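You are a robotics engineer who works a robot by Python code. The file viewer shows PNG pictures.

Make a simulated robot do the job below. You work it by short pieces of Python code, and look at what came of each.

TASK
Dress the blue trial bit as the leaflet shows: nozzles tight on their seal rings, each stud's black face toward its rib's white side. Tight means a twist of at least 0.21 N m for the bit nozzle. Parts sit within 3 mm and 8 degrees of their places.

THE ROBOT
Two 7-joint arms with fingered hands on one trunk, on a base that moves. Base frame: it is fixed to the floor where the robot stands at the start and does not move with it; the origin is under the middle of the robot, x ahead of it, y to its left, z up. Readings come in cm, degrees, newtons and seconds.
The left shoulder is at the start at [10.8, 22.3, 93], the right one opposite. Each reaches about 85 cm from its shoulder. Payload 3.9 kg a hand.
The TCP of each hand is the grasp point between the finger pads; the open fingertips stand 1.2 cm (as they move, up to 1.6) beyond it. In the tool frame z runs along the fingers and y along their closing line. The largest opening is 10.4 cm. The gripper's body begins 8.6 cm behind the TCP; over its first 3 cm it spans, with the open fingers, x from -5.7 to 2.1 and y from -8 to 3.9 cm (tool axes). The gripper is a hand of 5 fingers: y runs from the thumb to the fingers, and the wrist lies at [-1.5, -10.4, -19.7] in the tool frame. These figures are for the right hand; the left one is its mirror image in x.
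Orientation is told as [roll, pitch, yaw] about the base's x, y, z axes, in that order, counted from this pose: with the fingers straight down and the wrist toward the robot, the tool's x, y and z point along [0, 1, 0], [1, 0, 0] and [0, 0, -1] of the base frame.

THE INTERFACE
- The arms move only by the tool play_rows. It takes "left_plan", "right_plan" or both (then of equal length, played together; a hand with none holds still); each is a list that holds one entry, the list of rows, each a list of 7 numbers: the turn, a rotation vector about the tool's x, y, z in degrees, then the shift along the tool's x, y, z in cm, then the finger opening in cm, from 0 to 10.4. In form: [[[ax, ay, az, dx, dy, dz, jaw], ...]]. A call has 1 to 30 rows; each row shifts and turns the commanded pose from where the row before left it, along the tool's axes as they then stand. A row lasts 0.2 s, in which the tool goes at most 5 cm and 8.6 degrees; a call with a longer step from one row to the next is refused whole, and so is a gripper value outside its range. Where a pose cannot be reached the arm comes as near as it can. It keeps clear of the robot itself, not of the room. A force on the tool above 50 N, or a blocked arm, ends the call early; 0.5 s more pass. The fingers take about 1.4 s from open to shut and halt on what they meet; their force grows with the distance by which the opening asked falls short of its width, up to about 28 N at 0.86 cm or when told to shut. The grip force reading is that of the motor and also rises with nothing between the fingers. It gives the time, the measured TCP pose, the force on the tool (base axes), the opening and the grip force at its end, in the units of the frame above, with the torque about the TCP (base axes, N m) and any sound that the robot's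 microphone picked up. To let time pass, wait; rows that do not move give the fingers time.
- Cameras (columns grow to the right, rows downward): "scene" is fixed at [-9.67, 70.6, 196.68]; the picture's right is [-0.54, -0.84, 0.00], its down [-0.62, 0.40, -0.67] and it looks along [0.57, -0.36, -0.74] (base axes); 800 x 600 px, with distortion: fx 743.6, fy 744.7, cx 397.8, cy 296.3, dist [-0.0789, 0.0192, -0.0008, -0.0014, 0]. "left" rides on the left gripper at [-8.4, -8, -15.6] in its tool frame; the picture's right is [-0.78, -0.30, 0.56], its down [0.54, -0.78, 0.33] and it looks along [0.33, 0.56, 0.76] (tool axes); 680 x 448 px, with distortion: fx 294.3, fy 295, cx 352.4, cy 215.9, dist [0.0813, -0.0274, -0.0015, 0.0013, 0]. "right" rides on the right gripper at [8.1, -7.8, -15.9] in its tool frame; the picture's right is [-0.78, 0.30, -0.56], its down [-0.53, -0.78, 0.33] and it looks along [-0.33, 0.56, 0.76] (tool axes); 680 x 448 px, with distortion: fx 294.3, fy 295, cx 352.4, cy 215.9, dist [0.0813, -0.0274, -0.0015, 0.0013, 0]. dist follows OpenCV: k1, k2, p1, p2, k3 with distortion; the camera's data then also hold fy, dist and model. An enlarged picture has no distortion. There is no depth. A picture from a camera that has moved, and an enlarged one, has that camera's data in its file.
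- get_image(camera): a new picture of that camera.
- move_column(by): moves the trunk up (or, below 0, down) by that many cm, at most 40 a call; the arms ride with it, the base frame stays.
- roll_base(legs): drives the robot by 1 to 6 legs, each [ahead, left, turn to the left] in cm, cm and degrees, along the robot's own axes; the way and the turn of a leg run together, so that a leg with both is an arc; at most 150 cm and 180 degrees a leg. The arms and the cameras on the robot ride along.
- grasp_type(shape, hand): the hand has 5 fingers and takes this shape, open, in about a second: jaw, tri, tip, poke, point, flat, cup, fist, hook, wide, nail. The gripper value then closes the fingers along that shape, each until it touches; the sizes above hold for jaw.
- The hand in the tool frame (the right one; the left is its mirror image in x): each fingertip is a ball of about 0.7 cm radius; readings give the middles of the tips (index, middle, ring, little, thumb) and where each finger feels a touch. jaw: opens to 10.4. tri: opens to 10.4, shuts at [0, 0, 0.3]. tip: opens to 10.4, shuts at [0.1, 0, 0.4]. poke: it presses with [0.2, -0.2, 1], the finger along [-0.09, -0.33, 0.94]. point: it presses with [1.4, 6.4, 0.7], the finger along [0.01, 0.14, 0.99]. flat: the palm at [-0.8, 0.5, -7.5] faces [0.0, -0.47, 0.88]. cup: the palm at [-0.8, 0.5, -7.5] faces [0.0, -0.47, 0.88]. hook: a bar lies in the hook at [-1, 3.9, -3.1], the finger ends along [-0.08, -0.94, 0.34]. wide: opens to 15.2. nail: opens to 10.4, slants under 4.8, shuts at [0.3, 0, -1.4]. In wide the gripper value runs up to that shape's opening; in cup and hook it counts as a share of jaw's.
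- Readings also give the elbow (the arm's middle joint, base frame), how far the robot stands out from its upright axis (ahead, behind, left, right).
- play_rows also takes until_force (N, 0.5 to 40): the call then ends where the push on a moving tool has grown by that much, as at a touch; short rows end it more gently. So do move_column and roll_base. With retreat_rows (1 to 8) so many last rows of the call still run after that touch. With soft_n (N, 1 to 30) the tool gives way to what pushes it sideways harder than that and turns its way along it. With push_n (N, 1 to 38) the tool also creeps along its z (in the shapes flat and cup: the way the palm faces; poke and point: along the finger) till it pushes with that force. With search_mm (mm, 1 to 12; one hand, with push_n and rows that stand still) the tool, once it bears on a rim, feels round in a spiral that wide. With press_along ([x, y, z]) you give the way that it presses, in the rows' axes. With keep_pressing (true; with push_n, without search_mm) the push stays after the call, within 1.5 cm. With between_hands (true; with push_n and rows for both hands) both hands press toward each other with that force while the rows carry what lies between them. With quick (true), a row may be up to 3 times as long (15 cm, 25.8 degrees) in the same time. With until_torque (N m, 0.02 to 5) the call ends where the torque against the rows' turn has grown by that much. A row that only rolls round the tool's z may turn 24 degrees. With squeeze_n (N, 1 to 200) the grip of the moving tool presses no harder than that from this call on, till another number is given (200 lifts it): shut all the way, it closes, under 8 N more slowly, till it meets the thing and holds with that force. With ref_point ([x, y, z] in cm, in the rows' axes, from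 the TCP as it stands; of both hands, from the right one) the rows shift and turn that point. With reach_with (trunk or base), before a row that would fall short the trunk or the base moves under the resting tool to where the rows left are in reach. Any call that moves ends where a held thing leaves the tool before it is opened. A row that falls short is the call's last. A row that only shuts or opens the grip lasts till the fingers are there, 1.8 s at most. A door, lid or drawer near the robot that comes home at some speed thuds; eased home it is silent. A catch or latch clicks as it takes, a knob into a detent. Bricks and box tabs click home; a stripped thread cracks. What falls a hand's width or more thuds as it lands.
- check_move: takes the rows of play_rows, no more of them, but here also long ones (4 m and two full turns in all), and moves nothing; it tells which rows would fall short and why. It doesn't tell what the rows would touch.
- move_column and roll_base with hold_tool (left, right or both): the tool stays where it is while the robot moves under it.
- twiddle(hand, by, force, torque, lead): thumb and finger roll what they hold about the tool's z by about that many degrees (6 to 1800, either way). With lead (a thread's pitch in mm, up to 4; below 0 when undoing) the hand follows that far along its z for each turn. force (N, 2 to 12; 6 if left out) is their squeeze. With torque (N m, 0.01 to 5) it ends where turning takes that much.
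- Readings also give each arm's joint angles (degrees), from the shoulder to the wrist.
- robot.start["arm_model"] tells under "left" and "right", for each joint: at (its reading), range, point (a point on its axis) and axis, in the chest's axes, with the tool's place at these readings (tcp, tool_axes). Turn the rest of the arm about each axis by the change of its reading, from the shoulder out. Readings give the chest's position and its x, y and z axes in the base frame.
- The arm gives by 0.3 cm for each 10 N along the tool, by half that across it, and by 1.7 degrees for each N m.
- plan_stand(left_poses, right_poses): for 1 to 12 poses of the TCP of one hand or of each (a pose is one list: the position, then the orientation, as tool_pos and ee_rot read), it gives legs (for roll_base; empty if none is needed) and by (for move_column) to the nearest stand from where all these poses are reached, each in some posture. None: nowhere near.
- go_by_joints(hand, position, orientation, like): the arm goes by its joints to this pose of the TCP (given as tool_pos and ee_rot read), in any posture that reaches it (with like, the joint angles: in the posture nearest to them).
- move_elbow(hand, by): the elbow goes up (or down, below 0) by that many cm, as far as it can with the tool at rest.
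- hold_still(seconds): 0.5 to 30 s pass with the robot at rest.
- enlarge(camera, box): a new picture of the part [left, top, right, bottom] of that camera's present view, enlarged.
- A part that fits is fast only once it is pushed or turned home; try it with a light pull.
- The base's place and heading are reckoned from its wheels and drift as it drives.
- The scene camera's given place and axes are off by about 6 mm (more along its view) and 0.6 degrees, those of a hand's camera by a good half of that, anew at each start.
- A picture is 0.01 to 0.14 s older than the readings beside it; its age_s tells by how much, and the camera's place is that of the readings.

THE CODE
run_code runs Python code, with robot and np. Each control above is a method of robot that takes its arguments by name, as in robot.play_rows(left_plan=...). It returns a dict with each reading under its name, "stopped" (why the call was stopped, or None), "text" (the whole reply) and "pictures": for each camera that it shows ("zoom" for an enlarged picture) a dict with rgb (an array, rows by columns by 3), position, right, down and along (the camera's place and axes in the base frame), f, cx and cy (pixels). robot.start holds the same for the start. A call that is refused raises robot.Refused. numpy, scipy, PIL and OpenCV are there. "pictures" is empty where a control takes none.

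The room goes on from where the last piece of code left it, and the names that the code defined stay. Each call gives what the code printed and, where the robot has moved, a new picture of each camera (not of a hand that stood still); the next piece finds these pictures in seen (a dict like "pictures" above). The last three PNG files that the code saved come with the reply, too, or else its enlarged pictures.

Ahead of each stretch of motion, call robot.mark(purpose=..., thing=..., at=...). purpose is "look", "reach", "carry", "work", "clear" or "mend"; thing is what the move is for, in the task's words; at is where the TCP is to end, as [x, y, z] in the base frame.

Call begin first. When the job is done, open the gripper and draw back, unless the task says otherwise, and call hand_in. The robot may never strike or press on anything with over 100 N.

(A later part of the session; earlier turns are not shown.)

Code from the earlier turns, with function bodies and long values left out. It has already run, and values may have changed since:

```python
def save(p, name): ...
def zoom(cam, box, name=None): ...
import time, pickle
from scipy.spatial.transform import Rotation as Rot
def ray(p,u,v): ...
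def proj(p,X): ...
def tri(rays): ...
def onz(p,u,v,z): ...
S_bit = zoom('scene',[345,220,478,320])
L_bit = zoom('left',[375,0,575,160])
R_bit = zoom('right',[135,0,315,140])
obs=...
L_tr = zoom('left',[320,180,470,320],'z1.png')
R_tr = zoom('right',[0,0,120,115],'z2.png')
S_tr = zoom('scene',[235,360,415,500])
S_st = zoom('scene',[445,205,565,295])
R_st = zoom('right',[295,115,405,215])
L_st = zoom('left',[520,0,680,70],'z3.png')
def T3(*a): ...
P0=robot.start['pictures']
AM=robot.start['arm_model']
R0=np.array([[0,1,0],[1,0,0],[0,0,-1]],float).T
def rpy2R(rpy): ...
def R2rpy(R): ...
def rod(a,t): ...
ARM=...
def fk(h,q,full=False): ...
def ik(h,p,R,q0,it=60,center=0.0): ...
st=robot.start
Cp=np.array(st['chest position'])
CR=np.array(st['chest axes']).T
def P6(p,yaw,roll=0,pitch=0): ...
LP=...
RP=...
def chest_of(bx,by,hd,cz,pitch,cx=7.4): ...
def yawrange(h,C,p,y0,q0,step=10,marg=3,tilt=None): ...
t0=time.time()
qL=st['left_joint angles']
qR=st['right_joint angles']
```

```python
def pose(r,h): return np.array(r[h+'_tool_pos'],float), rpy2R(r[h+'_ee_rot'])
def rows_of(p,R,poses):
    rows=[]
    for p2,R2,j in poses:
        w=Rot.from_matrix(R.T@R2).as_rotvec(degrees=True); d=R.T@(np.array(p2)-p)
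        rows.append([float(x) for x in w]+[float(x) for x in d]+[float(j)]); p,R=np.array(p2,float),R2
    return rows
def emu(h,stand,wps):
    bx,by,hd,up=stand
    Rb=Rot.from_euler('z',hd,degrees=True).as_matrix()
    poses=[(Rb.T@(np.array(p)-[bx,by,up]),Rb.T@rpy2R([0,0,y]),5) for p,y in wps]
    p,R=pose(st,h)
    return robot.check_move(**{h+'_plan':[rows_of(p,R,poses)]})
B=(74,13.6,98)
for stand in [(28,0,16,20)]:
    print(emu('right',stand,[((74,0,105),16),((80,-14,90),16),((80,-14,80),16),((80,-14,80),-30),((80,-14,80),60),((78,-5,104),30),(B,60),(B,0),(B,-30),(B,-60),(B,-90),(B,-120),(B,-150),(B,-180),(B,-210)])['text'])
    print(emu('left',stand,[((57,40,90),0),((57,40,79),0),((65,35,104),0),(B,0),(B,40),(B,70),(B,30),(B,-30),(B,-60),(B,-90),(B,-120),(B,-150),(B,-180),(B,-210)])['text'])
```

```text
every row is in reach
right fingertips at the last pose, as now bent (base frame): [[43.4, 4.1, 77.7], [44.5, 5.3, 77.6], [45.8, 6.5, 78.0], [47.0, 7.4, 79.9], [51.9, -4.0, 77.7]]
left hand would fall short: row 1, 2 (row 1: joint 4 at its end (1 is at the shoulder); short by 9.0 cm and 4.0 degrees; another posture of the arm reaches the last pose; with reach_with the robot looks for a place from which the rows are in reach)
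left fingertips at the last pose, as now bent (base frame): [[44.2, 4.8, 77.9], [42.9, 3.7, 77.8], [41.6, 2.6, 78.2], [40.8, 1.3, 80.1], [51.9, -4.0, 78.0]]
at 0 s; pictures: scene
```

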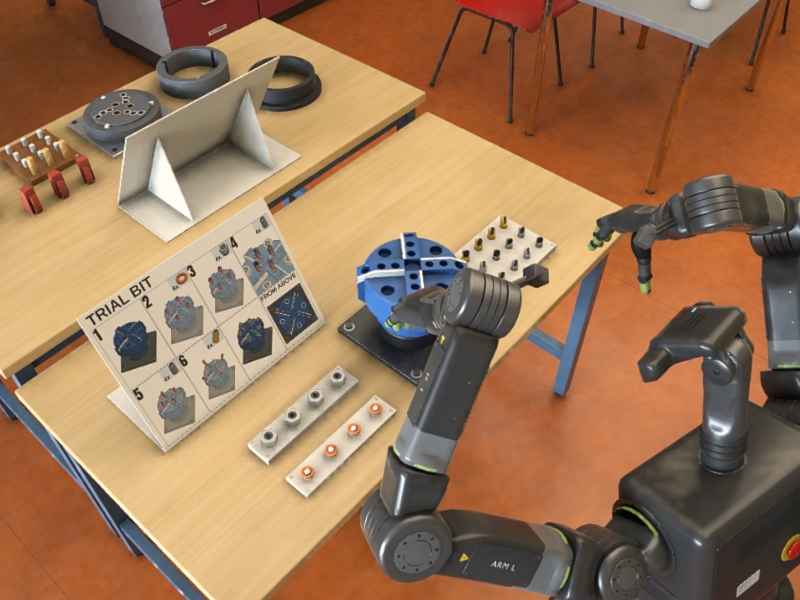

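```python
print('leaflet',[onz(P0['scene'],u,v,76) for u,v in [(165,450),(325,322)]])
nz=[(80.5,15.4,95),(75.8,6.7,95),(67,11.5,95),(71.8,20.2,95)]
for stand in [(24,0,16,20),(26,-2,16,20),(26,0,16,22),(26,2,10,20),(27,-3,20,20)]:
    print(stand)
    y=-35
    wl=[((60,30.5,90),y),((60,30.5,79),y),((55,48,82),y),((55,48,79),y),((55,48,90),y),((62,30,102),y),((64.5,50.5,90),y),((64.5,50.5,80),y),((66,30,103),y)]
    for n in nz: wl+=[(n,y),(n,20),(n,-100),(n,y)]
    print(' L',emu('left',stand,wl)['text'].split('\n')[0])
    wr=[((74,0,105),16)]
    for s in [(73,-9.5,80),(86,-20,80),(77,-23,80)]: wr+=[(s,16),(s,-25),(s,55)]
    wr+=[((78,-5,104),30),((69,16,98),60),((77,18,98),-30),((78.5,10.8,98),-70),((78.5,10.8,98),-120),((71,8.3,98),-170),((71,8.3,98),-210),((71,8.3,103),-210)]
    print(' R',emu('right',stand,wr)['text'].split('\n')[0])
```

```text
leaflet [array([73.756, 68.868, 76.   ]), array([85.211, 28.522, 76.   ])]
(24, 0, 16, 20)
 L every row is in reach
 R right hand would fall short: row 7, 8, 10, 12, 13, 14, 15, 16, 17, 18 (row 7: joint 7 at its end (1 is at the shoulder); short by 0.0 cm and 14.0 degrees; another posture of the arm reaches the last pose; with reach_with the robot looks for a place from which the rows are in reach)
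(26, -2, 16, 20)
 L every row is in reach
 R right hand would fall short: row 7, 10, 12, 13, 14, 15, 16, 17, 18 (row 7: joint 3, 7 at its end (1 is at the shoulder); short by 0.1 cm and 8.0 degrees; another posture of the arm reaches the last pose; with reach_with the robot looks for a place from which the rows are in reach)
(26, 0, 16, 22)
 L every row is in reach
 R right hand would fall short: row 7, 8, 12, 13, 14, 15, 16, 17, 18 (row 7: joint 7 at its end (1 is at the shoulder); short by 0.0 cm and 11.0 degrees; another posture of the arm reaches the last pose; with reach_with the robot looks for a place from which the rows are in reach)
(26, 2, 10, 20)
 L left hand would fall short: row 1, 2 (row 1: joint 4 at its end (1 is at the shoulder); short by 7.4 cm and 7.0 degrees; another posture of the arm reaches the last pose; with reach_with the robot looks for a place from which the rows are in reach)
 R right hand would fall short: row 7, 8, 10, 11 (row 7: joint 7 at its end (1 is at the shoulder); short by 0.0 cm and 14.0 degrees; another posture of the arm reaches the last pose; with reach_with the robot looks for a place from which the rows are in reach)
(27, -3, 20, 20)
 L every row is in reach
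 R right hand would fall short: row 2, 3, 7, 10 (row 2: joint 4 at its end (1 is at the shoulder); short by 18.0 cm and 0.0 degrees; another posture of the arm reaches the last pose; with reach_with the robot looks for a place from which the rows are in reach)
at 0 s; pictures: scene
```

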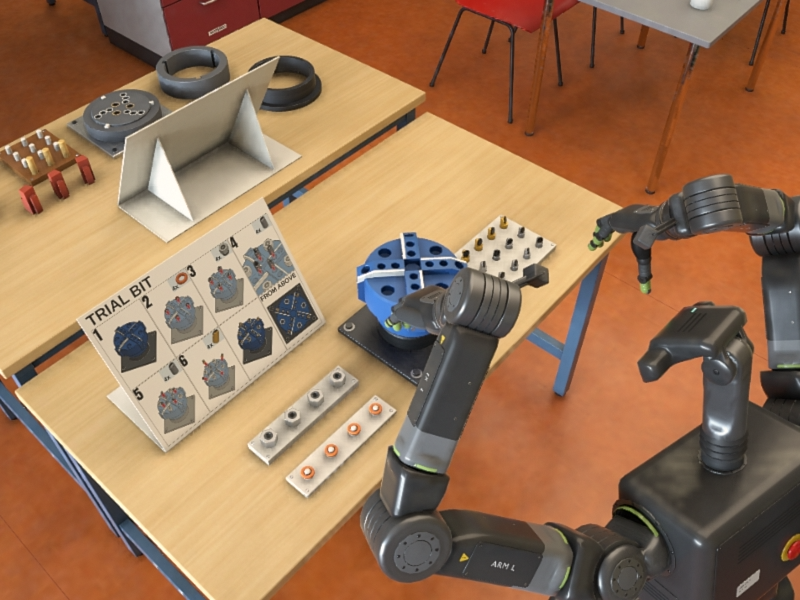

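```python
for z in (15,30):
    print(z,[onz(P0['right'],u,v,z) for u,v in [(0,400),(45,385),(90,384),(130,400),(155,440)]],[onz(P0['left'],u,v,z) for u,v in [(643,405),(655,385),(679,368)]])
print('feet',onz(P0['right'],310,290,3),onz(P0['left'],440,372,3),onz(P0['scene'],560,395,0))
print('edge',[onz(P0['right'],u,v,76.5) for u,v in [(0,152),(200,205),(385,258)]],[onz(P0['left'],u,v,76.5) for u,v in [(312,437),(480,262),(679,92)]])
START={}
for nm,c,b in [('S_bit','scene',[345,220,478,320]),('S_st','scene',[445,200,578,300]),('S_r1','scene',[290,355,423,455]),('S_r2','scene',[235,400,368,500]),('S_pl','scene',[330,300,463,400]),
               ('L_bit','left',[385,0,560,150]),('L_r1','left',[370,180,483,255]),('L_r2','left',[325,245,438,320]),('L_st','left',[520,0,680,70]),
               ('R_bit','right',[145,0,310,135]),('R_st','right',[295,120,408,205]),('R_r','right',[0,0,120,115])]:
    START[nm]=zoom(c,b)
pickle.dump((START,{k:v for k,v in st.items()}),open('start.pkl','wb'))
save(START['L_bit'],'z1.png');save(START['L_r1'],'z2.png');save(START['R_st'],'z3.png')
```

```text
15 [array([18.397, 18.419, 15.   ]), array([23.353, 12.965, 15.   ]), array([26.072,  4.921, 15.   ]), array([25.366, -5.428, 15.   ]), array([ 19.115, -16.361,  15.   ])] [array([21.84 , 16.238, 15.   ]), array([24.787, 11.343, 15.   ]), array([26.502,  4.874, 15.   ])]
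30 [array([20.697, 16.268, 30.   ]), array([24.991, 11.545, 30.   ]), array([27.345,  4.578, 30.   ]), array([26.734, -4.385, 30.   ]), array([ 21.32 , -13.854,  30.   ])] [array([23.805, 16.92 , 30.   ]), array([26.362, 12.673, 30.   ]), array([27.849,  7.061, 30.   ])]
feet [ 78.244 -45.713   3.   ] [44.237 65.157  3.   ] [ 77.44  -46.683   0.   ]
edge [array([49.904, 27.196, 76.5  ]), array([56.684,  6.184, 76.5  ]), array([ 67.828, -31.288,  76.5  ])] [array([38.321, 67.236, 76.5  ]), array([51.853, 25.485, 76.5  ]), array([60.235, -8.064, 76.5  ])]
at 0 s; pictures: z1.png, z2.png, z3.png
```

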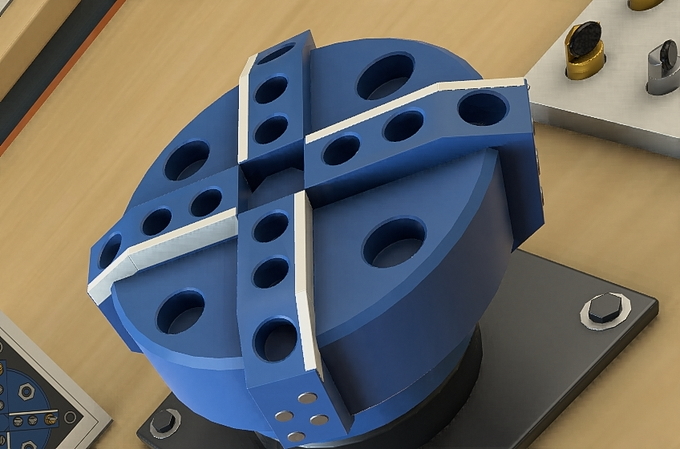

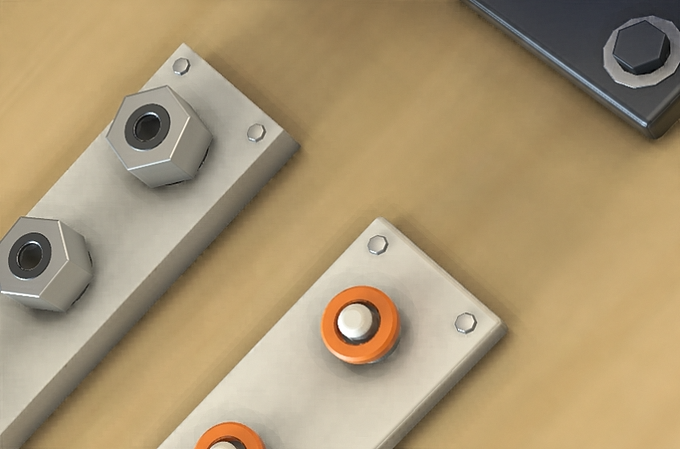

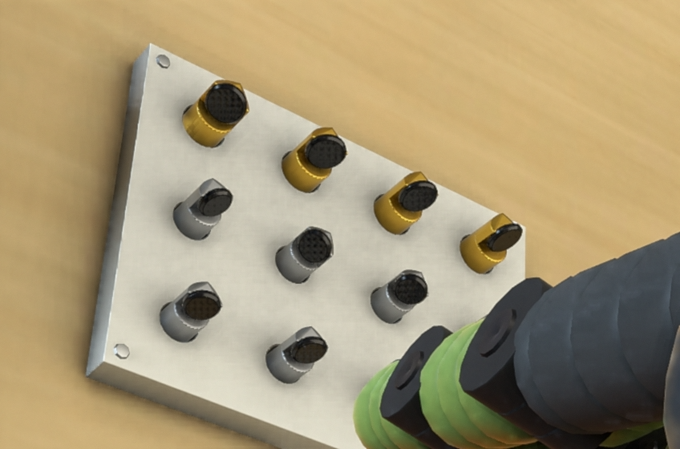

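```python
robot.mark(purpose='reach',thing='seal rings (stand at the table)',at=[60,40,112])
r=robot.move_column(by=20,hold_tool='both');print(r['text'])
MID={'r':r,'L':zoom('left',[385,0,560,150]),'R':zoom('right',[145,0,310,135])}
r=robot.roll_base(legs=[[24.7,-4.5,16]]);print(r['text'])
```

```text
clock: 3.6
left_tool_pos: [44.5, 29.81, 112.73]
left_ee_rot: [0.0, 0.2, 0.1]
left_force: [0.3, 0.5, -0.6]
left_ft_torque: [0.01, 0.02, -0.05]
left_opening: 10.38
left_grip_force: 0.1
left_shape: jaw
left_fingertips: [[-0.63, 5.89, 0.34], [1.18, 5.86, 0.41], [2.84, 6.04, -0.01], [4.31, 5.7, -1.91], [0.0, -5.91, 0.16]]
left_joint angles: [121.0, 68.7, -90.8, 116.3, 83.3, -83.5, 48.1]
left_elbow: [14.77, 52.15, 122.53]
right_tool_pos: [43.38, -5.72, 111.15]
right_ee_rot: [-0.1, 0.1, 0.1]
right_force: [0.0, 0.2, -0.2]
right_ft_torque: [-0.03, -0.02, -0.01]
right_opening: 10.35
right_grip_force: 0.0
right_shape: jaw
right_fingertips: [[0.52, 5.77, 0.29], [-1.06, 5.89, 0.33], [-2.77, 5.89, -0.02], [-4.32, 5.65, -1.93], [0.02, -5.87, 0.18]]
right_joint angles: [115.7, 30.8, -86.4, 115.8, -102.4, 92.0, -95.5]
right_elbow: [29.38, -36.96, 127.56]
trunk travel left (down, up): [-27.5, 11.6]
robot x, y, heading: [-0.1, -0.16, -0.2]
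stands out: [52.1, 38.0, 59.0, 43.4]
chest position: [-1.47, 0.17, 116.18]
chest axes: [[0.9988, -0.0001, -0.0498], [0.0, 1.0, -0.0011], [0.0498, 0.0011, 0.9988]]
clock: 6.2
left_tool_pos: [59.26, 40.09, 112.71]
left_ee_rot: [-0.3, 0.1, 16.4]
left_force: [-0.4, -0.2, 0.0]
left_ft_torque: [0.01, 0.01, 0.05]
left_opening: 10.38
left_grip_force: 0.2
left_shape: jaw
left_fingertips: [[-0.63, 5.89, 0.34], [1.18, 5.86, 0.41], [2.84, 6.04, -0.01], [4.31, 5.7, -1.91], [0.0, -5.91, 0.16]]
left_joint angles: [121.1, 68.6, -90.7, 116.3, 83.4, -83.6, 48.1]
left_elbow: [24.19, 53.12, 122.3]
right_tool_pos: [68.07, 5.6, 111.27]
right_ee_rot: [-0.1, 0.1, 16.4]
right_force: [-0.2, 1.3, -0.3]
right_ft_torque: [-0.04, 0.02, 0.02]
right_opening: 10.35
right_grip_force: 0.0
right_shape: jaw
right_fingertips: [[0.52, 5.77, 0.29], [-1.06, 5.89, 0.33], [-2.77, 5.89, -0.02], [-4.32, 5.65, -1.93], [0.02, -5.87, 0.18]]
right_joint angles: [115.8, 30.7, -86.3, 115.8, -102.3, 92.1, -95.5]
right_elbow: [63.99, -28.72, 127.39]
trunk travel left (down, up): [-27.7, 11.5]
robot x, y, heading: [25.0, -1.11, 16.2]
stands out: [52.1, 38.1, 59.0, 43.4]
chest position: [23.49, -1.19, 116.18]
chest axes: [[0.9584, 0.2811, -0.0496], [-0.2815, 0.9596, -0.0011], [0.0473, 0.0151, 0.9988]]
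at 6 s; pictures: scene, right, left, 057_zoom.png, 058_zoom.png
```

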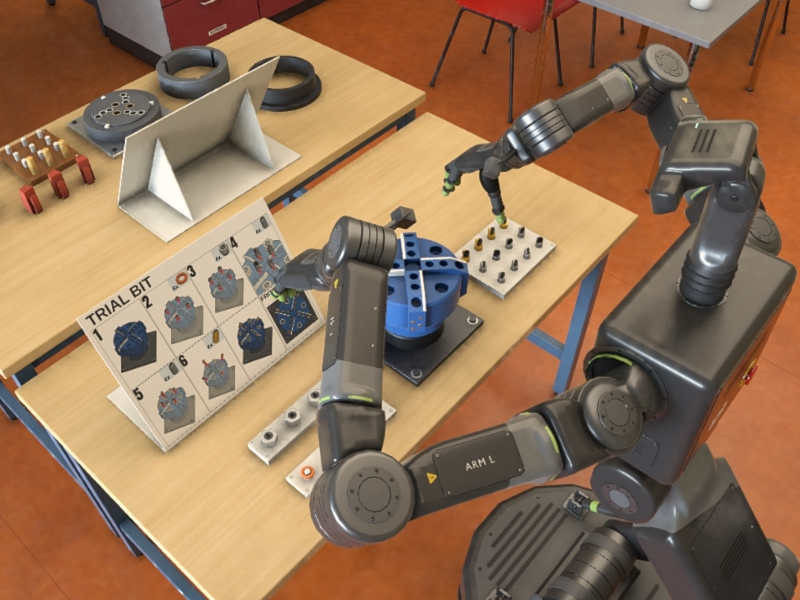

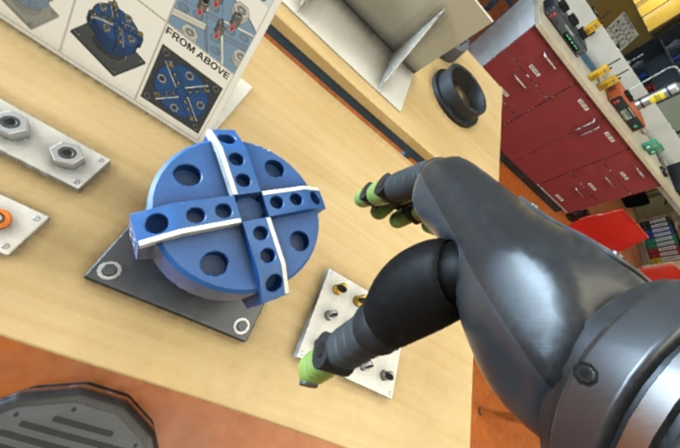

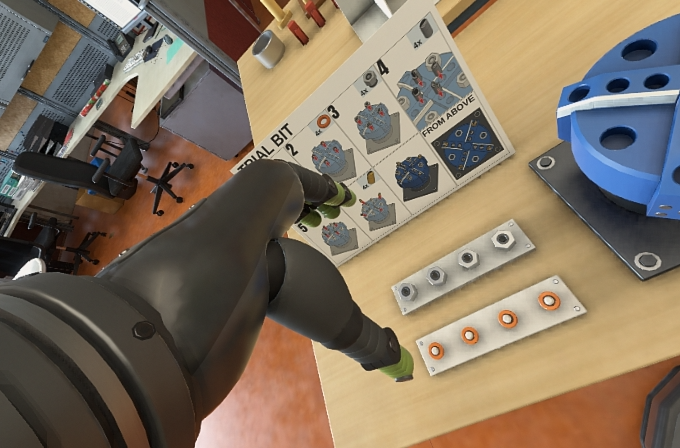

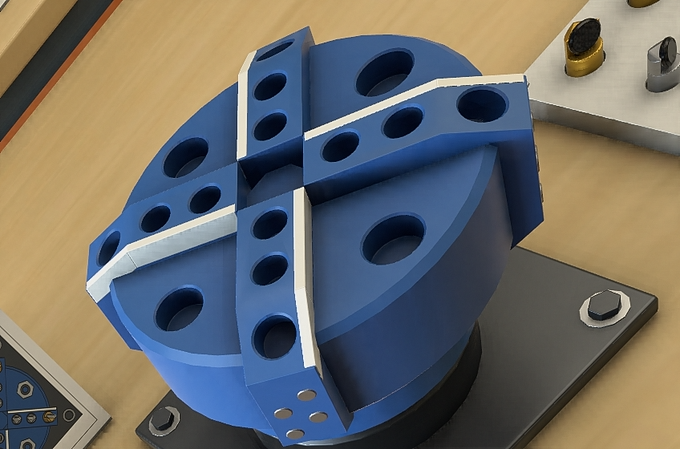

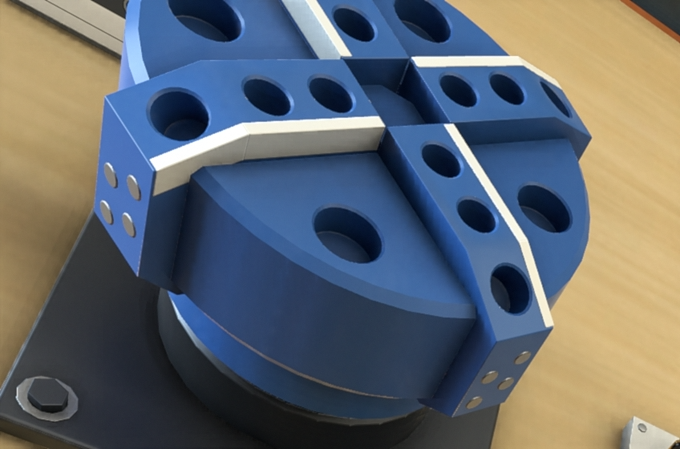

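```python
cur=r
V1={'r':r}
for nm,c,b in [('R_bit','right',[125,120,330,310]),('L_bit','left',[540,10,680,220]),('L_r','left',[410,270,595,385]),('L_n','left',[385,210,545,320]),('S_st','scene',[445,205,578,305]),('S_bit','scene',[365,225,498,345]),('R_r','right',[0,90,120,260])]:
    V1[nm]=zoom(c,b)
save(V1['R_bit'],'z1.png');save(V1['L_r'],'z2.png');save(V1['S_st'],'z3.png')
def emu(h,fwd,left,up,wps,turn=0):
    x,y,hd=cur['robot x, y, heading'];Rb=Rot.from_euler('z',hd,degrees=True).as_matrix()
    sh=Rb@np.array([fwd,left,up])
    poses=[(np.array(p)-sh,rpy2R([0,0,y]),5) for p,y in wps]
    p,R=pose(cur,h)
    return robot.check_move(**{h+'_plan':[rows_of(p,R,poses)]})['text'].split('\n')[0]
for fwd in (0,5,9,13):
  for y in (16,-15,-35):
    wl=[((60,30.5,90),y),((60,30.5,79),y),((55,48,82),y),((55,48,79),y),((55,48,90),y),((62,30,102),y),((64.5,50.5,90),y),((64.5,50.5,80),y),((66,30,103),y)]
    for n in nz: wl+=[(n,y),(n,20),(n,-60),(n,y)]
    print(fwd,y,' L',emu('left',fwd,0,0,wl)[:170])
  wr=[((74,0,105),16)]
  for s in [(73,-9.5,80),(86,-20,80),(77,-23,80)]: wr+=[(s,16),(s,-25),(s,45)]
  wr+=[((78,-5,104),30),((69,16,98),60),((77,18,98),-30),((78.5,10.8,98),-70),((78.5,10.8,98),-120),((71,8.3,98),-170),((71,8.3,98),-210),((71,8.3,103),-210)]
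  print(fwd,' R',emu('right',fwd,0,0,wr)[:200])
```

```text
0 16  L left hand would fall short: row 14, 15, 16, 17, 18, 19, 20 (row 14: the arm would meet the other arm; short by 7.3 cm and 0.0 degrees; another posture of the arm reaches 
0 -15  L left hand would fall short: row 15, 16 (row 15: the arm would meet the other arm; short by 0.0 cm and 28.0 degrees; another posture of the arm reaches the last pose; with
0 -35  L left hand would fall short: row 15, 16 (row 15: the arm would meet the other arm; short by 0.0 cm and 28.0 degrees; another posture of the arm reaches the last pose; with
0  R right hand would fall short: row 7, 15, 16 (row 7: joint 7 at its end (1 is at the shoulder); short by 0.0 cm and 6.0 degrees; another posture of the arm reaches the last pose; with reach_with the rob
5 16  L left hand would fall short: row 14, 15, 16, 17, 18 (row 14: the arm would meet the other arm; short by 7.0 cm and 0.0 degrees; another posture of the arm reaches the last
5 -15  L left hand would fall short: row 14, 15, 16 (row 14: the arm would meet the other arm; short by 0.3 cm and 0.0 degrees; another posture of the arm reaches the last pose; w
5 -35  L left hand would fall short: row 15, 16 (row 15: the arm would meet the other arm; short by 0.0 cm and 37.0 degrees; another posture of the arm reaches the last pose; with
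5  R every row is in reach
9 16  L left hand would fall short: row 1, 2, 6, 14, 15, 16, 17 (row 1: joint 4 at its end (1 is at the shoulder); short by 6.8 cm and 0.0 degrees; another posture of the arm rea
9 -15  L left hand would fall short: row 15, 16 (row 15: the arm would meet the other arm; short by 0.1 cm and 30.0 degrees; another posture of the arm reaches the last pose; with
9 -35  L left hand would fall short: row 15, 16 (row 15: the arm would meet the other arm; short by 0.0 cm and 32.0 degrees; another posture of the arm reaches the last pose; with
9  R every row is in reach
13 16  L left hand would fall short: row 1, 2, 3, 6, 7, 9 (row 1: joint 4 at its end (1 is at the shoulder); short by 12.1 cm and 0.0 degrees; another posture of the arm reaches t
13 -15  L left hand would fall short: row 1, 2, 6 (row 1: joint 4 at its end (1 is at the shoulder); short by 9.1 cm and 10.0 degrees; another posture of the arm reaches the last p
13 -35  L every row is in reach
13  R right hand would fall short: row 2, 3, 4, 5, 9, 10, 12, 13, 14, 15, 16, 17, 18 (row 2: joint 4 at its end (1 is at the shoulder); short by 24.6 cm and 0.0 degrees; another posture of the arm reaches t
at 6 s; pictures: scene, z1.png, z2.png, z3.png
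```

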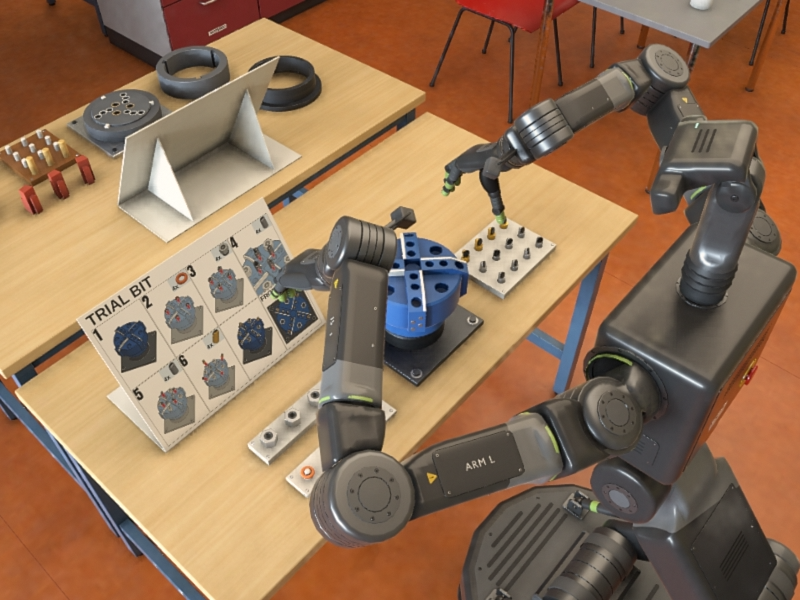

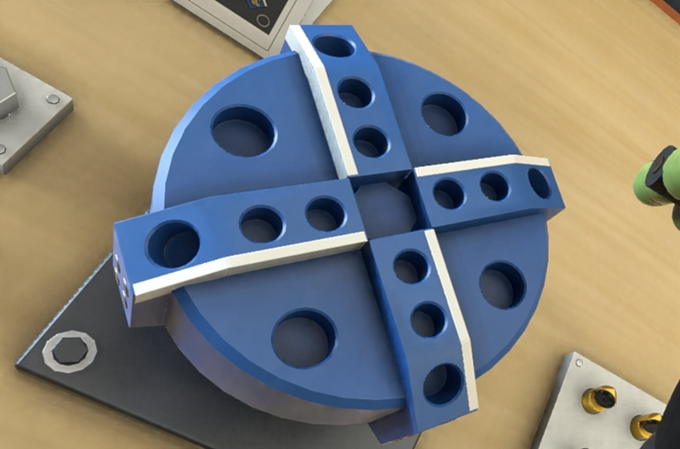

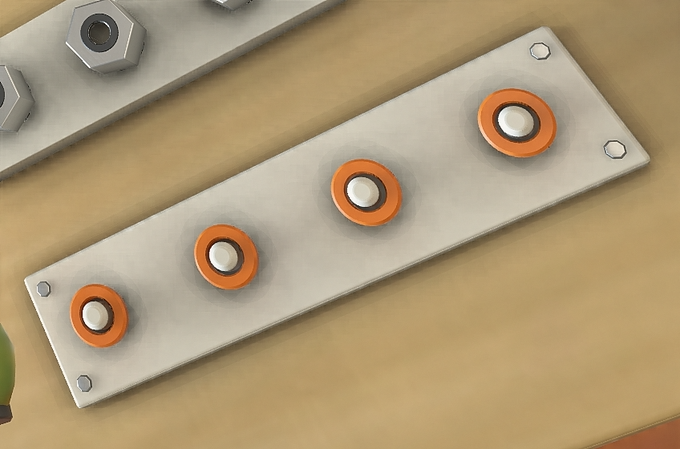

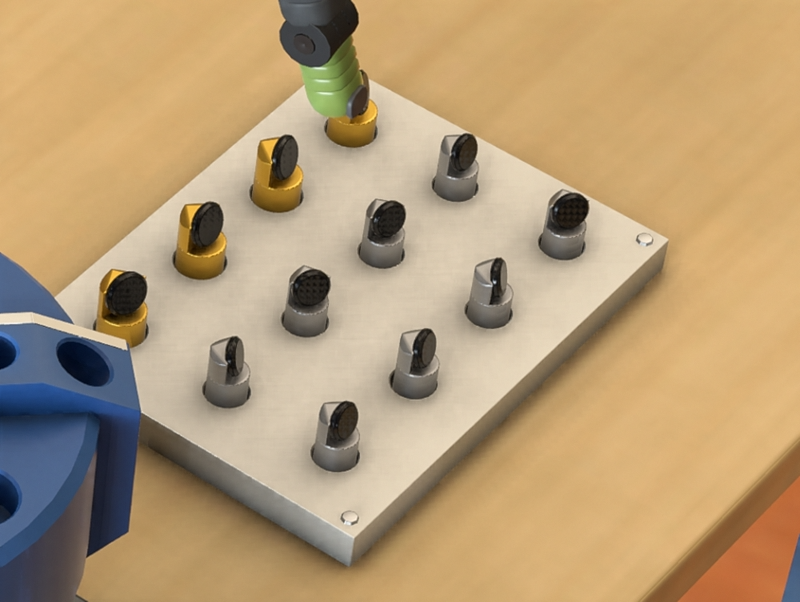

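```python
V1['R_t1']=zoom('right',[125,195,238,285],'z1.png')
V1['R_t2']=zoom('right',[170,125,283,225],'z2.png')
V1['R_t3']=zoom('right',[225,180,338,300],'z3.png')
V1['L_r1']=zoom('left',[490,265,603,340])
pickle.dump((V1,MID),open('v1.pkl','wb'))
```

```text
at 6 s; pictures: z1.png, z2.png, z3.png
```

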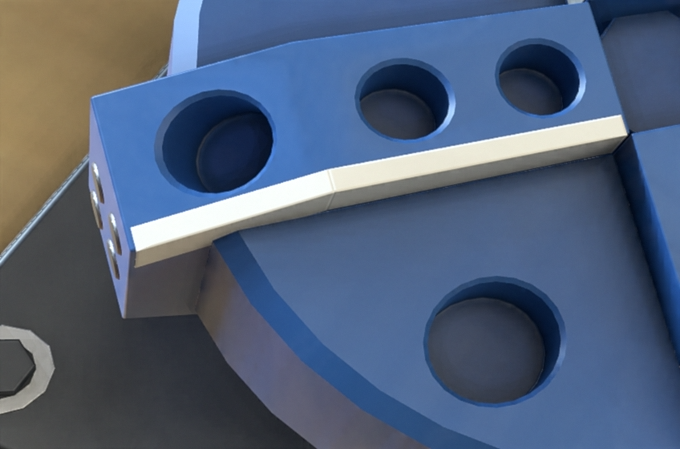

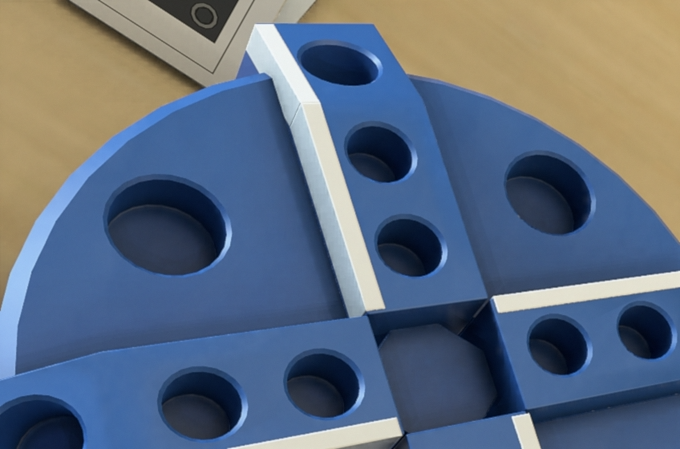

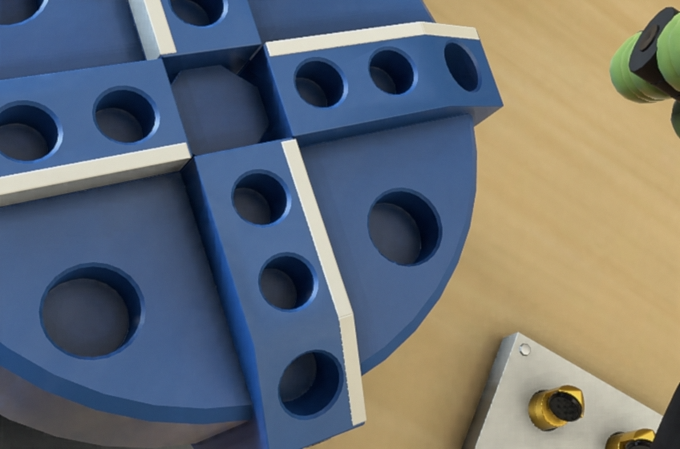

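```python
lib = r'''
import numpy as np, cv2
from scipy.spatial.transform import Rotation as Rot
from scipy.optimize import least_squares
from scipy.ndimage import map_coordinates, gaussian_filter
from PIL import Image
def Rz(a):
    a=np.radians(a);c,s=np.cos(a),np.sin(a);return np.array([[c,-s,0],[s,c,0],[0,0,1.]])
def rv(w): return Rot.from_rotvec(np.radians(w)).as_matrix()
def camT(p):
    R=np.array([p['right'],p['down'],p['along']],float).T
    u,_,vt=np.linalg.svd(R);return u@vt,np.array(p['position'],float)
def dT(T,d):
    R,t=T;return R@rv(d[3:6]),t+R@np.asarray(d[:3])
def pj(p,T,X):
    c=(np.atleast_2d(X)-T[1])@T[0]
    return np.stack([p['f']*c[:,0]/c[:,2]+p['cx'],p['f']*c[:,1]/c[:,2]+p['cy']],1),c[:,2]
def ry(p,T,u,v):
    d=T[0]@np.array([(u-p['cx'])/p['f'],(v-p['cy'])/p['f'],1.]);return T[1],d/np.linalg.norm(d)
def atz(p,T,u,v,z):
    o,d=ry(p,T,u,v);return o+d*(z-o[2])/d[2]
class Par:
    def __init__(s): s.v={};s.prior={}
    def add(s,k,x,sig=None,mean=None):
        x=np.atleast_1d(np.array(x,float));s.v[k]=x
        if sig is not None: s.prior[k]=(x.copy() if mean is None else np.array(mean,float)*np.ones(len(x)),np.array(sig,float)*np.ones(len(x)))
    def solve(s,fun,keys=None,**kw):
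        keys=list(keys or s.v.keys());sz=np.cumsum([0]+[len(s.v[k]) for k in keys])
        def f(x):
            v=dict(s.v)
            for i,k in enumerate(keys): v[k]=x[sz[i]:sz[i+1]]
            r=[np.ravel(fun(v))]+[(v[k]-s.prior[k][0])/s.prior[k][1] for k in keys if k in s.prior]
            return np.concatenate(r)
        x0=np.concatenate([s.v[k] for k in keys])
        def jac(x):
            f0=f(x);J=np.empty((len(f0),len(x)))
            for i in range(len(x)):
                y=x.copy();y[i]+=1e-4;J[:,i]=(f(y)-f0)/1e-4
            return J
        o=least_squares(f,x0,jac=jac,method='lm' if len(f(x0))>=len(x0) else 'trf',**kw)
        for i,k in enumerate(keys): s.v[k]=o.x[sz[i]:sz[i+1]].copy()
        try:
            sd=np.sqrt(np.diag(np.linalg.inv(o.jac.T@o.jac)));s.sd={k:sd[sz[i]:sz[i+1]] for i,k in enumerate(keys)}
        except Exception: s.sd={}
        return o
def rob(r,c=2.0): return np.sign(r)*c*np.sqrt(np.log1p((r/c)**2))
def circ(c,n,rad,ang):
    n=np.array(n,float);n/=np.linalg.norm(n);e1=np.cross([0,1.,0],n);e1/=np.linalg.norm(e1);e2=np.cross(n,e1)
    return np.array(c)+rad*(np.outer(np.cos(ang),e1)+np.outer(np.sin(ang),e2))
def overlay(p,T,curves,name,scale=2,col=(255,0,0),pts=None,crop=None):
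    im=cv2.resize(np.asarray(p['rgb']).astype(np.uint8),None,fx=scale,fy=scale,interpolation=cv2.INTER_CUBIC)
    for C in curves:
        uv,z=pj(p,T,C)
        for q in (uv+0.5)*scale-0.5:
            if abs(q).max()<1e4: cv2.circle(im,(int(round(q[0]*8)),int(round(q[1]*8))),8,col,-1,cv2.LINE_AA,3)
    if pts is not None:
        for q in (np.array(pts)+0.5)*scale-0.5: cv2.circle(im,(int(round(q[0]*8)),int(round(q[1]*8))),8,(0,255,0),-1,cv2.LINE_AA,3)
    if crop: im=im[int(crop[1]*scale):int(crop[3]*scale),int(crop[0]*scale):int(crop[2]*scale)]
    if name: Image.fromarray(im).save(name)
    return im
def findedge(img,uv,nrm,half,sign=0):
    # img: HxWxC float; returns offset along the normal and strength
    s=np.arange(-half,half+0.01,0.25);tn=np.stack([-nrm[:,1],nrm[:,0]],1);prof=0
    for k in (-1.5,0,1.5):
        q=uv[:,None,:]+s[None,:,None]*nrm[:,None,:]+k*tn[:,None,:]
        prof=prof+np.stack([map_coordinates(img[...,c],[q[...,1],q[...,0]],order=1,mode='nearest') for c in range(img.shape[2])],-1)/3
    g=np.gradient(prof,0.25,axis=1)
    g=np.linalg.norm(g,axis=2) if sign==0 else sign*g[...,0]
    i=g.argmax(1);ok=(i>0)&(i<len(s)-1);off=np.zeros(len(uv));stg=g.max(1)
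    for j in np.where(ok)[0]:
        lo=i[j];hi=i[j];th=0.6*stg[j]
        while lo>0 and g[j,lo-1]>th: lo-=1
        while hi<len(s)-1 and g[j,hi+1]>th: hi+=1
        w=g[j,lo:hi+1]-th;off[j]=(w*s[lo:hi+1]).sum()/max(w.sum(),1e-9)
    H,W=img.shape[:2];ok&=(uv[:,0]>half+2)&(uv[:,0]<W-half-3)&(uv[:,1]>half+2)&(uv[:,1]<H-half-3)
    return off,stg,ok
'''
open('vlib.py','w').write(lib);exec(lib)
# point fit for starting values
PA=Par()
sg=[.25,.25,.25,.3,.3,.3]
PA.add('left',np.zeros(6),sg);PA.add('right',np.zeros(6),sg);PA.add('scene',np.zeros(6),[.5,.5,.8,.5,.5,.5])
PA.add('odo',np.zeros(3),[.3,.3,.3])
PA.add('bit',[73.7,13.6,95.5,-29])
PA.add('sh',[3.0,5.6,8.7,-.7,7.1,-1.4,1.3,1.05,1.35,1.35,6.9,10,-1.1])
def bpt(sh,n):
    a1,a2,a3,z3,rn,zn,w,wi,wo,r0,r1,r2,z2=sh
    if n[0]=='n':
        k={'UL':0,'DL':1,'DR':2,'UR':3}[n[1:]];return Rz(90*k+45)@np.array([rn,0,zn])
    k='ULDR'.index(n[0])
    return Rz(90*k)@np.array({'1':[a1,0,0],'2':[a2,0,0],'3':[a3,0,z3],'ii':[r0,wi,0],'io':[r0,wo,0],'ki':[r1,wi,0],'ko':[r1,wo,0],'ei':[r2,wi,z2],'eo':[r2,wo,z2],'eb':[r2,-w,z2],'kb':[r1,-w,0]}[n[1:]])
PO=[]
for i,(p,c) in enumerate([(S_bit,'scene'),(L_bit,'left'),(R_bit,'right')]):
    PO.append((p,c,0,{k:o[i] for k,o in obs.items() if o[i]}))
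PO.append((V1['R_bit'],'right',1,dict(D1=(325,214),D2=(262,224),D3=(173,243),L1=(370,142),L2=(356,92),L3=(334,46),U1=(448,193),U2=(494,187),U3=(539,183),R1=(411,266),R2=(428,319),R3=(442,384),nDL=(244,131),nUL=(444,114),nUR=(503,285),nDR=(304,338))))
PO.append((V1['R_t1'],'right',1,dict(Dii=(621,116),Dio=(628,135),Dki=(329,170),Dko=(334,191),Dei=(131,227),Deo=(135,252),Deb=(92,97),Dkb=(297,42))))
PO.append((V1['R_t3'],'right',1,dict(Rii=(281,141),Rio=(296,139),Rki=(338,319),Rko=(354,315),Rei=(351,427),Reo=(366,423),Uii=(269,55),Uio=(265,42),Uei=(479,39),Ueo=(476,27),Ueb=(503,106))))
def viewT(v,p,c,stand,key=None):
    T=dT(camT(p),v[c])
    if key: T=dT(T,v[key])
    if stand==0 and c!='scene':
        o=v['odo'];R=Rz(o[2]);T=(R@T[0],R@T[1]+[o[0],o[1],0])
    return T
def f(v):
    out=[]
    for p,c,sd,o in PO:
        T=viewT(v,p,c,sd);X=np.array([bpt(v['sh'],n) for n in o])@Rz(v['bit'][3]).T+v['bit'][:3]
        uv,z=pj(p,T,X);out.append(((uv-np.array(list(o.values())))*z[:,None]/p['f']/0.05).ravel())
    return np.concatenate(out)
o=PA.solve(f);print(np.std(o.fun))
for k in PA.v: print(k,PA.v[k],PA.sd[k])
```

```text
0.9920046392334053
left [-0.282 -0.039 -0.138  0.283 -0.263 -0.104] [0.194 0.188 0.19  0.178 0.175 0.187]
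right [ 0.02   0.147  0.083 -0.057  0.603 -0.127] [0.2   0.195 0.194 0.145 0.152 0.161]
scene [ 0.255  0.383  1.506  0.34  -0.164 -0.35 ] [0.406 0.402 0.68  0.164 0.172 0.202]
odo [-0.201  0.244  0.146] [0.15  0.171 0.115]
bit [ 74.807  13.663  94.689 -28.207] [0.241 0.209 0.309 0.195]
sh [ 3.211  5.889  9.036 -0.702  7.196 -1.422  1.548  1.173  1.655  1.678  7.47  10.719 -1.46 ] [0.025 0.042 0.063 0.023 0.05  0.025 0.035 0.023 0.024 0.024 0.058 0.079 0.049]
at 6 s; pictures: none, as the robot has not moved
```

```python
lib2 = r'''
SHN='a1 a2 s3 al rn zn w wi wo r0 r1 r2 rg ro rz c hw e'.split()
NA=24
def bit_edges(sh):
    a1,a2,s3,al,rn,zn,w,wi,wo,r0,r1,r2,rg,ro,rz,c,hw,e=sh
    ca,sa=np.cos(np.radians(al)),np.sin(np.radians(al));Ls=(r2-r1)/ca
    u=np.array([ca,0,-sa]);n=np.array([sa,0,ca]);K=np.array([r1,0,0]);Y=np.array([0,1.,0]);Z=np.array([0,0,1.]);X=np.array([1.,0,0])
    P=[];Tn=[];Out=[];ty=[]
    def line(p,q,m,out,t):
        s=(np.arange(m)+0.5)/m*0.86+0.07
        P.append(p+np.outer(s,q-p));d=(q-p)/np.linalg.norm(q-p);Tn.append(np.tile(d,(m,1)));Out.append(np.tile(out,(m,1)));ty.extend([t]*m)
    A=np.array([r0,0,0])
    line(A+wi*Y+e*Z,K+wi*Y+e*Z,12,-Y,0);line(K+wi*Y+e*n,K+Ls*u+wi*Y+e*n,7,-Y,0)
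    line(A+wo*Y+e*Z,K+wo*Y+e*Z,12,Y,1);line(K+wo*Y+e*n,K+0.45*Ls*u+wo*Y+e*n,4,Y,1)
    line(A+X*0.6+wo*Y-hw*Z,K-0.4*X+wo*Y-hw*Z,10,-Z,2)
    ang=(np.arange(NA)+0.5)*2*np.pi/NA
    for cc,nn,rr,t in [(a1*X,Z,rg,3),(a2*X,Z,rg,3),(K+s3*u,n,ro,5),(np.array([rn*.70710678,rn*.70710678,zn]),Z,rz,7)]:
        rad=circ([0,0,0],nn,1,ang);tn=circ([0,0,0],nn,1,ang+np.pi/2)
        P.append(cc-c*nn+rr*rad);Tn.append(tn);Out.append(rad);ty.extend([t]*NA)
        P.append(cc+(rr+c)*rad);Tn.append(tn);Out.append(rad);ty.extend([t+1]*NA)
    P=np.concatenate(P);Tn=np.concatenate(Tn);Out=np.concatenate(Out);m=len(P)
    Rs=[Rz(90*k) for k in range(4)]
    return [np.concatenate([a@R.T for R in Rs]) for a in (P,Tn,Out)]+[np.tile(ty,4),np.repeat(np.arange(4),m)]
def bitW(b,X): return np.asarray(X)@Rz(b[3]).T+b[:3]
def prep(p):
    if '_w' not in p:
        im=np.asarray(p['rgb']).astype(float)
        p['_w']=gaussian_filter(np.minimum(im[...,0],im[...,2]),0.7)[...,None]
        p['_b']=gaussian_filter(im[...,2],0.7)[...,None]
        p['_c']=np.stack([gaussian_filter(im[...,c],0.7) for c in range(3)],-1)
    return p
def samp(img,uv): return np.stack([map_coordinates(img[...,c],[uv[:,1],uv[:,0]],order=1,mode='nearest') for c in range(img.shape[2])],-1)
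def isblue(c): return (c[:,2]>1.25*c[:,0]+4)&(c[:,2]>c[:,1]*1.1)
def detect_bit(p,T,b,sh,rng=0.15,skip=(),mask=None):
    prep(p);P,Tn,Out,ty,rk=bit_edges(sh);Rb=Rz(b[3])
    W=bitW(b,P);uv,z=pj(p,T,W);t2=pj(p,T,W+0.01*Tn@Rb.T)[0]-uv;t2/=np.linalg.norm(t2,axis=1)[:,None]
    nr=np.stack([-t2[:,1],t2[:,0]],1);o2=pj(p,T,W+0.01*Out@Rb.T)[0]-uv;nr*=np.sign((nr*o2).sum(1))[:,None]
    ppc=p['f']/np.median(z);half=max(2.0,rng*ppc)
    cam=(T[1]-b[:3])@Rb;side=np.array([(cam@Rz(90*k))[1]-sh[8] for k in range(4)])[rk]
    use=np.zeros(len(P),bool);off=np.zeros(len(P))
    def cols(m,o,d): return samp(p['_c'],uv[m]+(o[:,None]+d)*nr[m])
    m=(ty==0)|((ty==1)&(side<-0.5))|((ty==2)&(side>4))
    o,s,ok=findedge(p['_w'],uv[m],nr[m],half,-1);ci=cols(m,o,-0.13*ppc);co=cols(m,o,0.13*ppc)
    ok&=isblue(co)&(ci.min(1)>co[:,0]+35)&(ci.min(1)>0.7*ci.max(1))&(s>6)
    off[m]=o;use[m]=ok
    for t in (3,5,7):
        mi=np.where(ty==t)[0];mo=np.where(ty==t+1)[0]
        gap=((uv[mo]-uv[mi])*nr[mi]).sum(1)
        m=np.r_[mi[gap>0.02*ppc],mo[gap<-0.005*ppc]]
        o,s,ok=findedge(p['_b'],uv[m],nr[m],half,1);ci=cols(m,o,-0.12*ppc);co=cols(m,o,0.18*ppc)
        ok&=isblue(co)&(s>4)&(ci[:,2]<co[:,2]-18)&(ci[:,2]>=ci[:,0])
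        off[m]=o;use[m]=ok
    for t in skip: use&=(ty!=t)
    if mask is not None: use&=mask(uv,ty,rk)
    idx=np.where(use)[0]
    return dict(idx=idx,uv=(uv+off[:,None]*nr)[idx],nr=nr[idx],ty=ty[idx])
def res_bit(p,T,W,D,sig=0.02):
    uv,z=pj(p,T,W[D['idx']]);return rob(((uv-D['uv'])*D['nr']).sum(1)*z/p['f']/sig,1.5)
'''
open('vlib2.py','w').write(lib2);exec(lib2)
PB=Par()
for k in ('left','right','scene','odo','bit'):
    PB.v[k]=PA.v[k].copy()
    if k in PA.prior: PB.prior[k]=PA.prior[k]
PB.add('sh',[3.21,5.89,1.72,24.2,7.2,-1.42,1.55,1.2,1.62,1.68,7.47,10.72,0.78,0.95,1.12,0.08,1.2,0.02],[1,1,1,9,1,1,.01,1,1,.01,1,.01,1,1,1,.05,1,.03])
VIEWS=[(START['S_bit'],'scene',0,None),(V1['S_bit'],'scene',1,None),(START['L_bit'],'left',0,'vL0'),(START['R_bit'],'right',0,'vR0'),(MID['L'],'left',0,'vL1'),(MID['R'],'right',0,'vR1'),
       (V1['R_t1'],'right',1,'vR2'),(V1['R_t2'],'right',1,'vR2'),(V1['R_t3'],'right',1,'vR2'),(V1['L_bit'],'left',1,'vL2')]
VN=[.05,.05,.05,.1,.1,.1]
for _,_,_,k in VIEWS:
    if k: PB.add(k,np.zeros(6),VN)
def fitall(rng):
    DET=[detect_bit(p,viewT(PB.v,p,c,sd,k),PB.v['bit'],PB.v['sh'],rng) for p,c,sd,k in VIEWS]
    def f(v):
        W=bitW(v['bit'],bit_edges(v['sh'])[0])
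        return np.concatenate([res_bit(p,viewT(v,p,c,sd,k),W,D,0.04 if c=='scene' else 0.03) for (p,c,sd,k),D in zip(VIEWS,DET)])
    o=PB.solve(f,max_nfev=12);print([len(D['idx']) for D in DET],np.std(o.fun));return DET
t0=time.time()
for rng in (0.25,0.15,0.1): DET=fitall(rng)
print(time.time()-t0)
for k in PB.v: print(k,PB.v[k],PB.sd[k] if k in('bit','left','right') else '')
print(dict(zip(SHN,np.round(PB.v['sh'],3))))
W=bitW(PB.v['bit'],bit_edges(PB.v['sh'])[0])
for i,nm in [(6,'z1.png'),(2,'z2.png'),(9,'z3.png')]:
    p,c,sd,k=VIEWS[i];overlay(p,viewT(PB.v,p,c,sd,k),[W],nm,pts=DET[i]['uv'])
```

```text
[370, 330, 428, 377, 370, 369, 117, 266, 324, 151] 0.9081079216400152
[381, 345, 433, 386, 432, 379, 121, 275, 328, 221] 0.8840438164466787
[341, 314, 406, 367, 404, 359, 114, 248, 301, 196] 0.5755735638115457
14.98704481124878
left [-0.38  -0.139 -0.309  0.179 -0.166  0.255] [0.172 0.169 0.173 0.112 0.086 0.141]
right [-0.186 -0.048  0.1    0.019  0.469  0.033] [0.18  0.18  0.184 0.112 0.086 0.14 ]
scene [ 0.426 -0.087  3.721  0.274 -0.246 -0.399] 
odo [0.337 0.248 0.335] 
bit [ 74.46   13.99   95.501 -28.118] [0.23  0.201 0.282 0.174]
sh [ 3.038  5.674  1.729 24.921  7.027 -1.364  1.55   1.108  1.604  1.68   7.318 10.72   0.796  0.945  1.257  0.126  1.217 -0.004] 
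vL0 [-0.041 -0.04  -0.049 -0.017  0.019 -0.043] 
vR0 [-0.031  0.035  0.042 -0.001 -0.027  0.008] 
vL1 [ 0.029  0.039  0.005  0.004 -0.017  0.063] 
vR1 [-0.003 -0.026  0.025 -0.041  0.016  0.017] 
vR2 [ 0.026 -0.01  -0.063  0.044  0.063 -0.021] 
vL2 [-0.003 -0.005  0.032  0.033 -0.02   0.008] 
{'a1': np.float64(3.038), 'a2': np.float64(5.674), 's3': np.float64(1.729), 'al': np.float64(24.921), 'rn': np.float64(7.027), 'zn': np.float64(-1.364), 'w': np.float64(1.55), 'wi': np.float64(1.108), 'wo': np.float64(1.604), 'r0': np.float64(1.68), 'r1': np.float64(7.318), 'r2': np.float64(10.72), 'rg': np.float64(0.796), 'ro': np.float64(0.945), 'rz': np.float64(1.257), 'c': np.float64(0.126), 'hw': np.float64(1.217), 'e': np.float64(-0.004)}
at 6 s; pictures: z1.png, z2.png, z3.png
```

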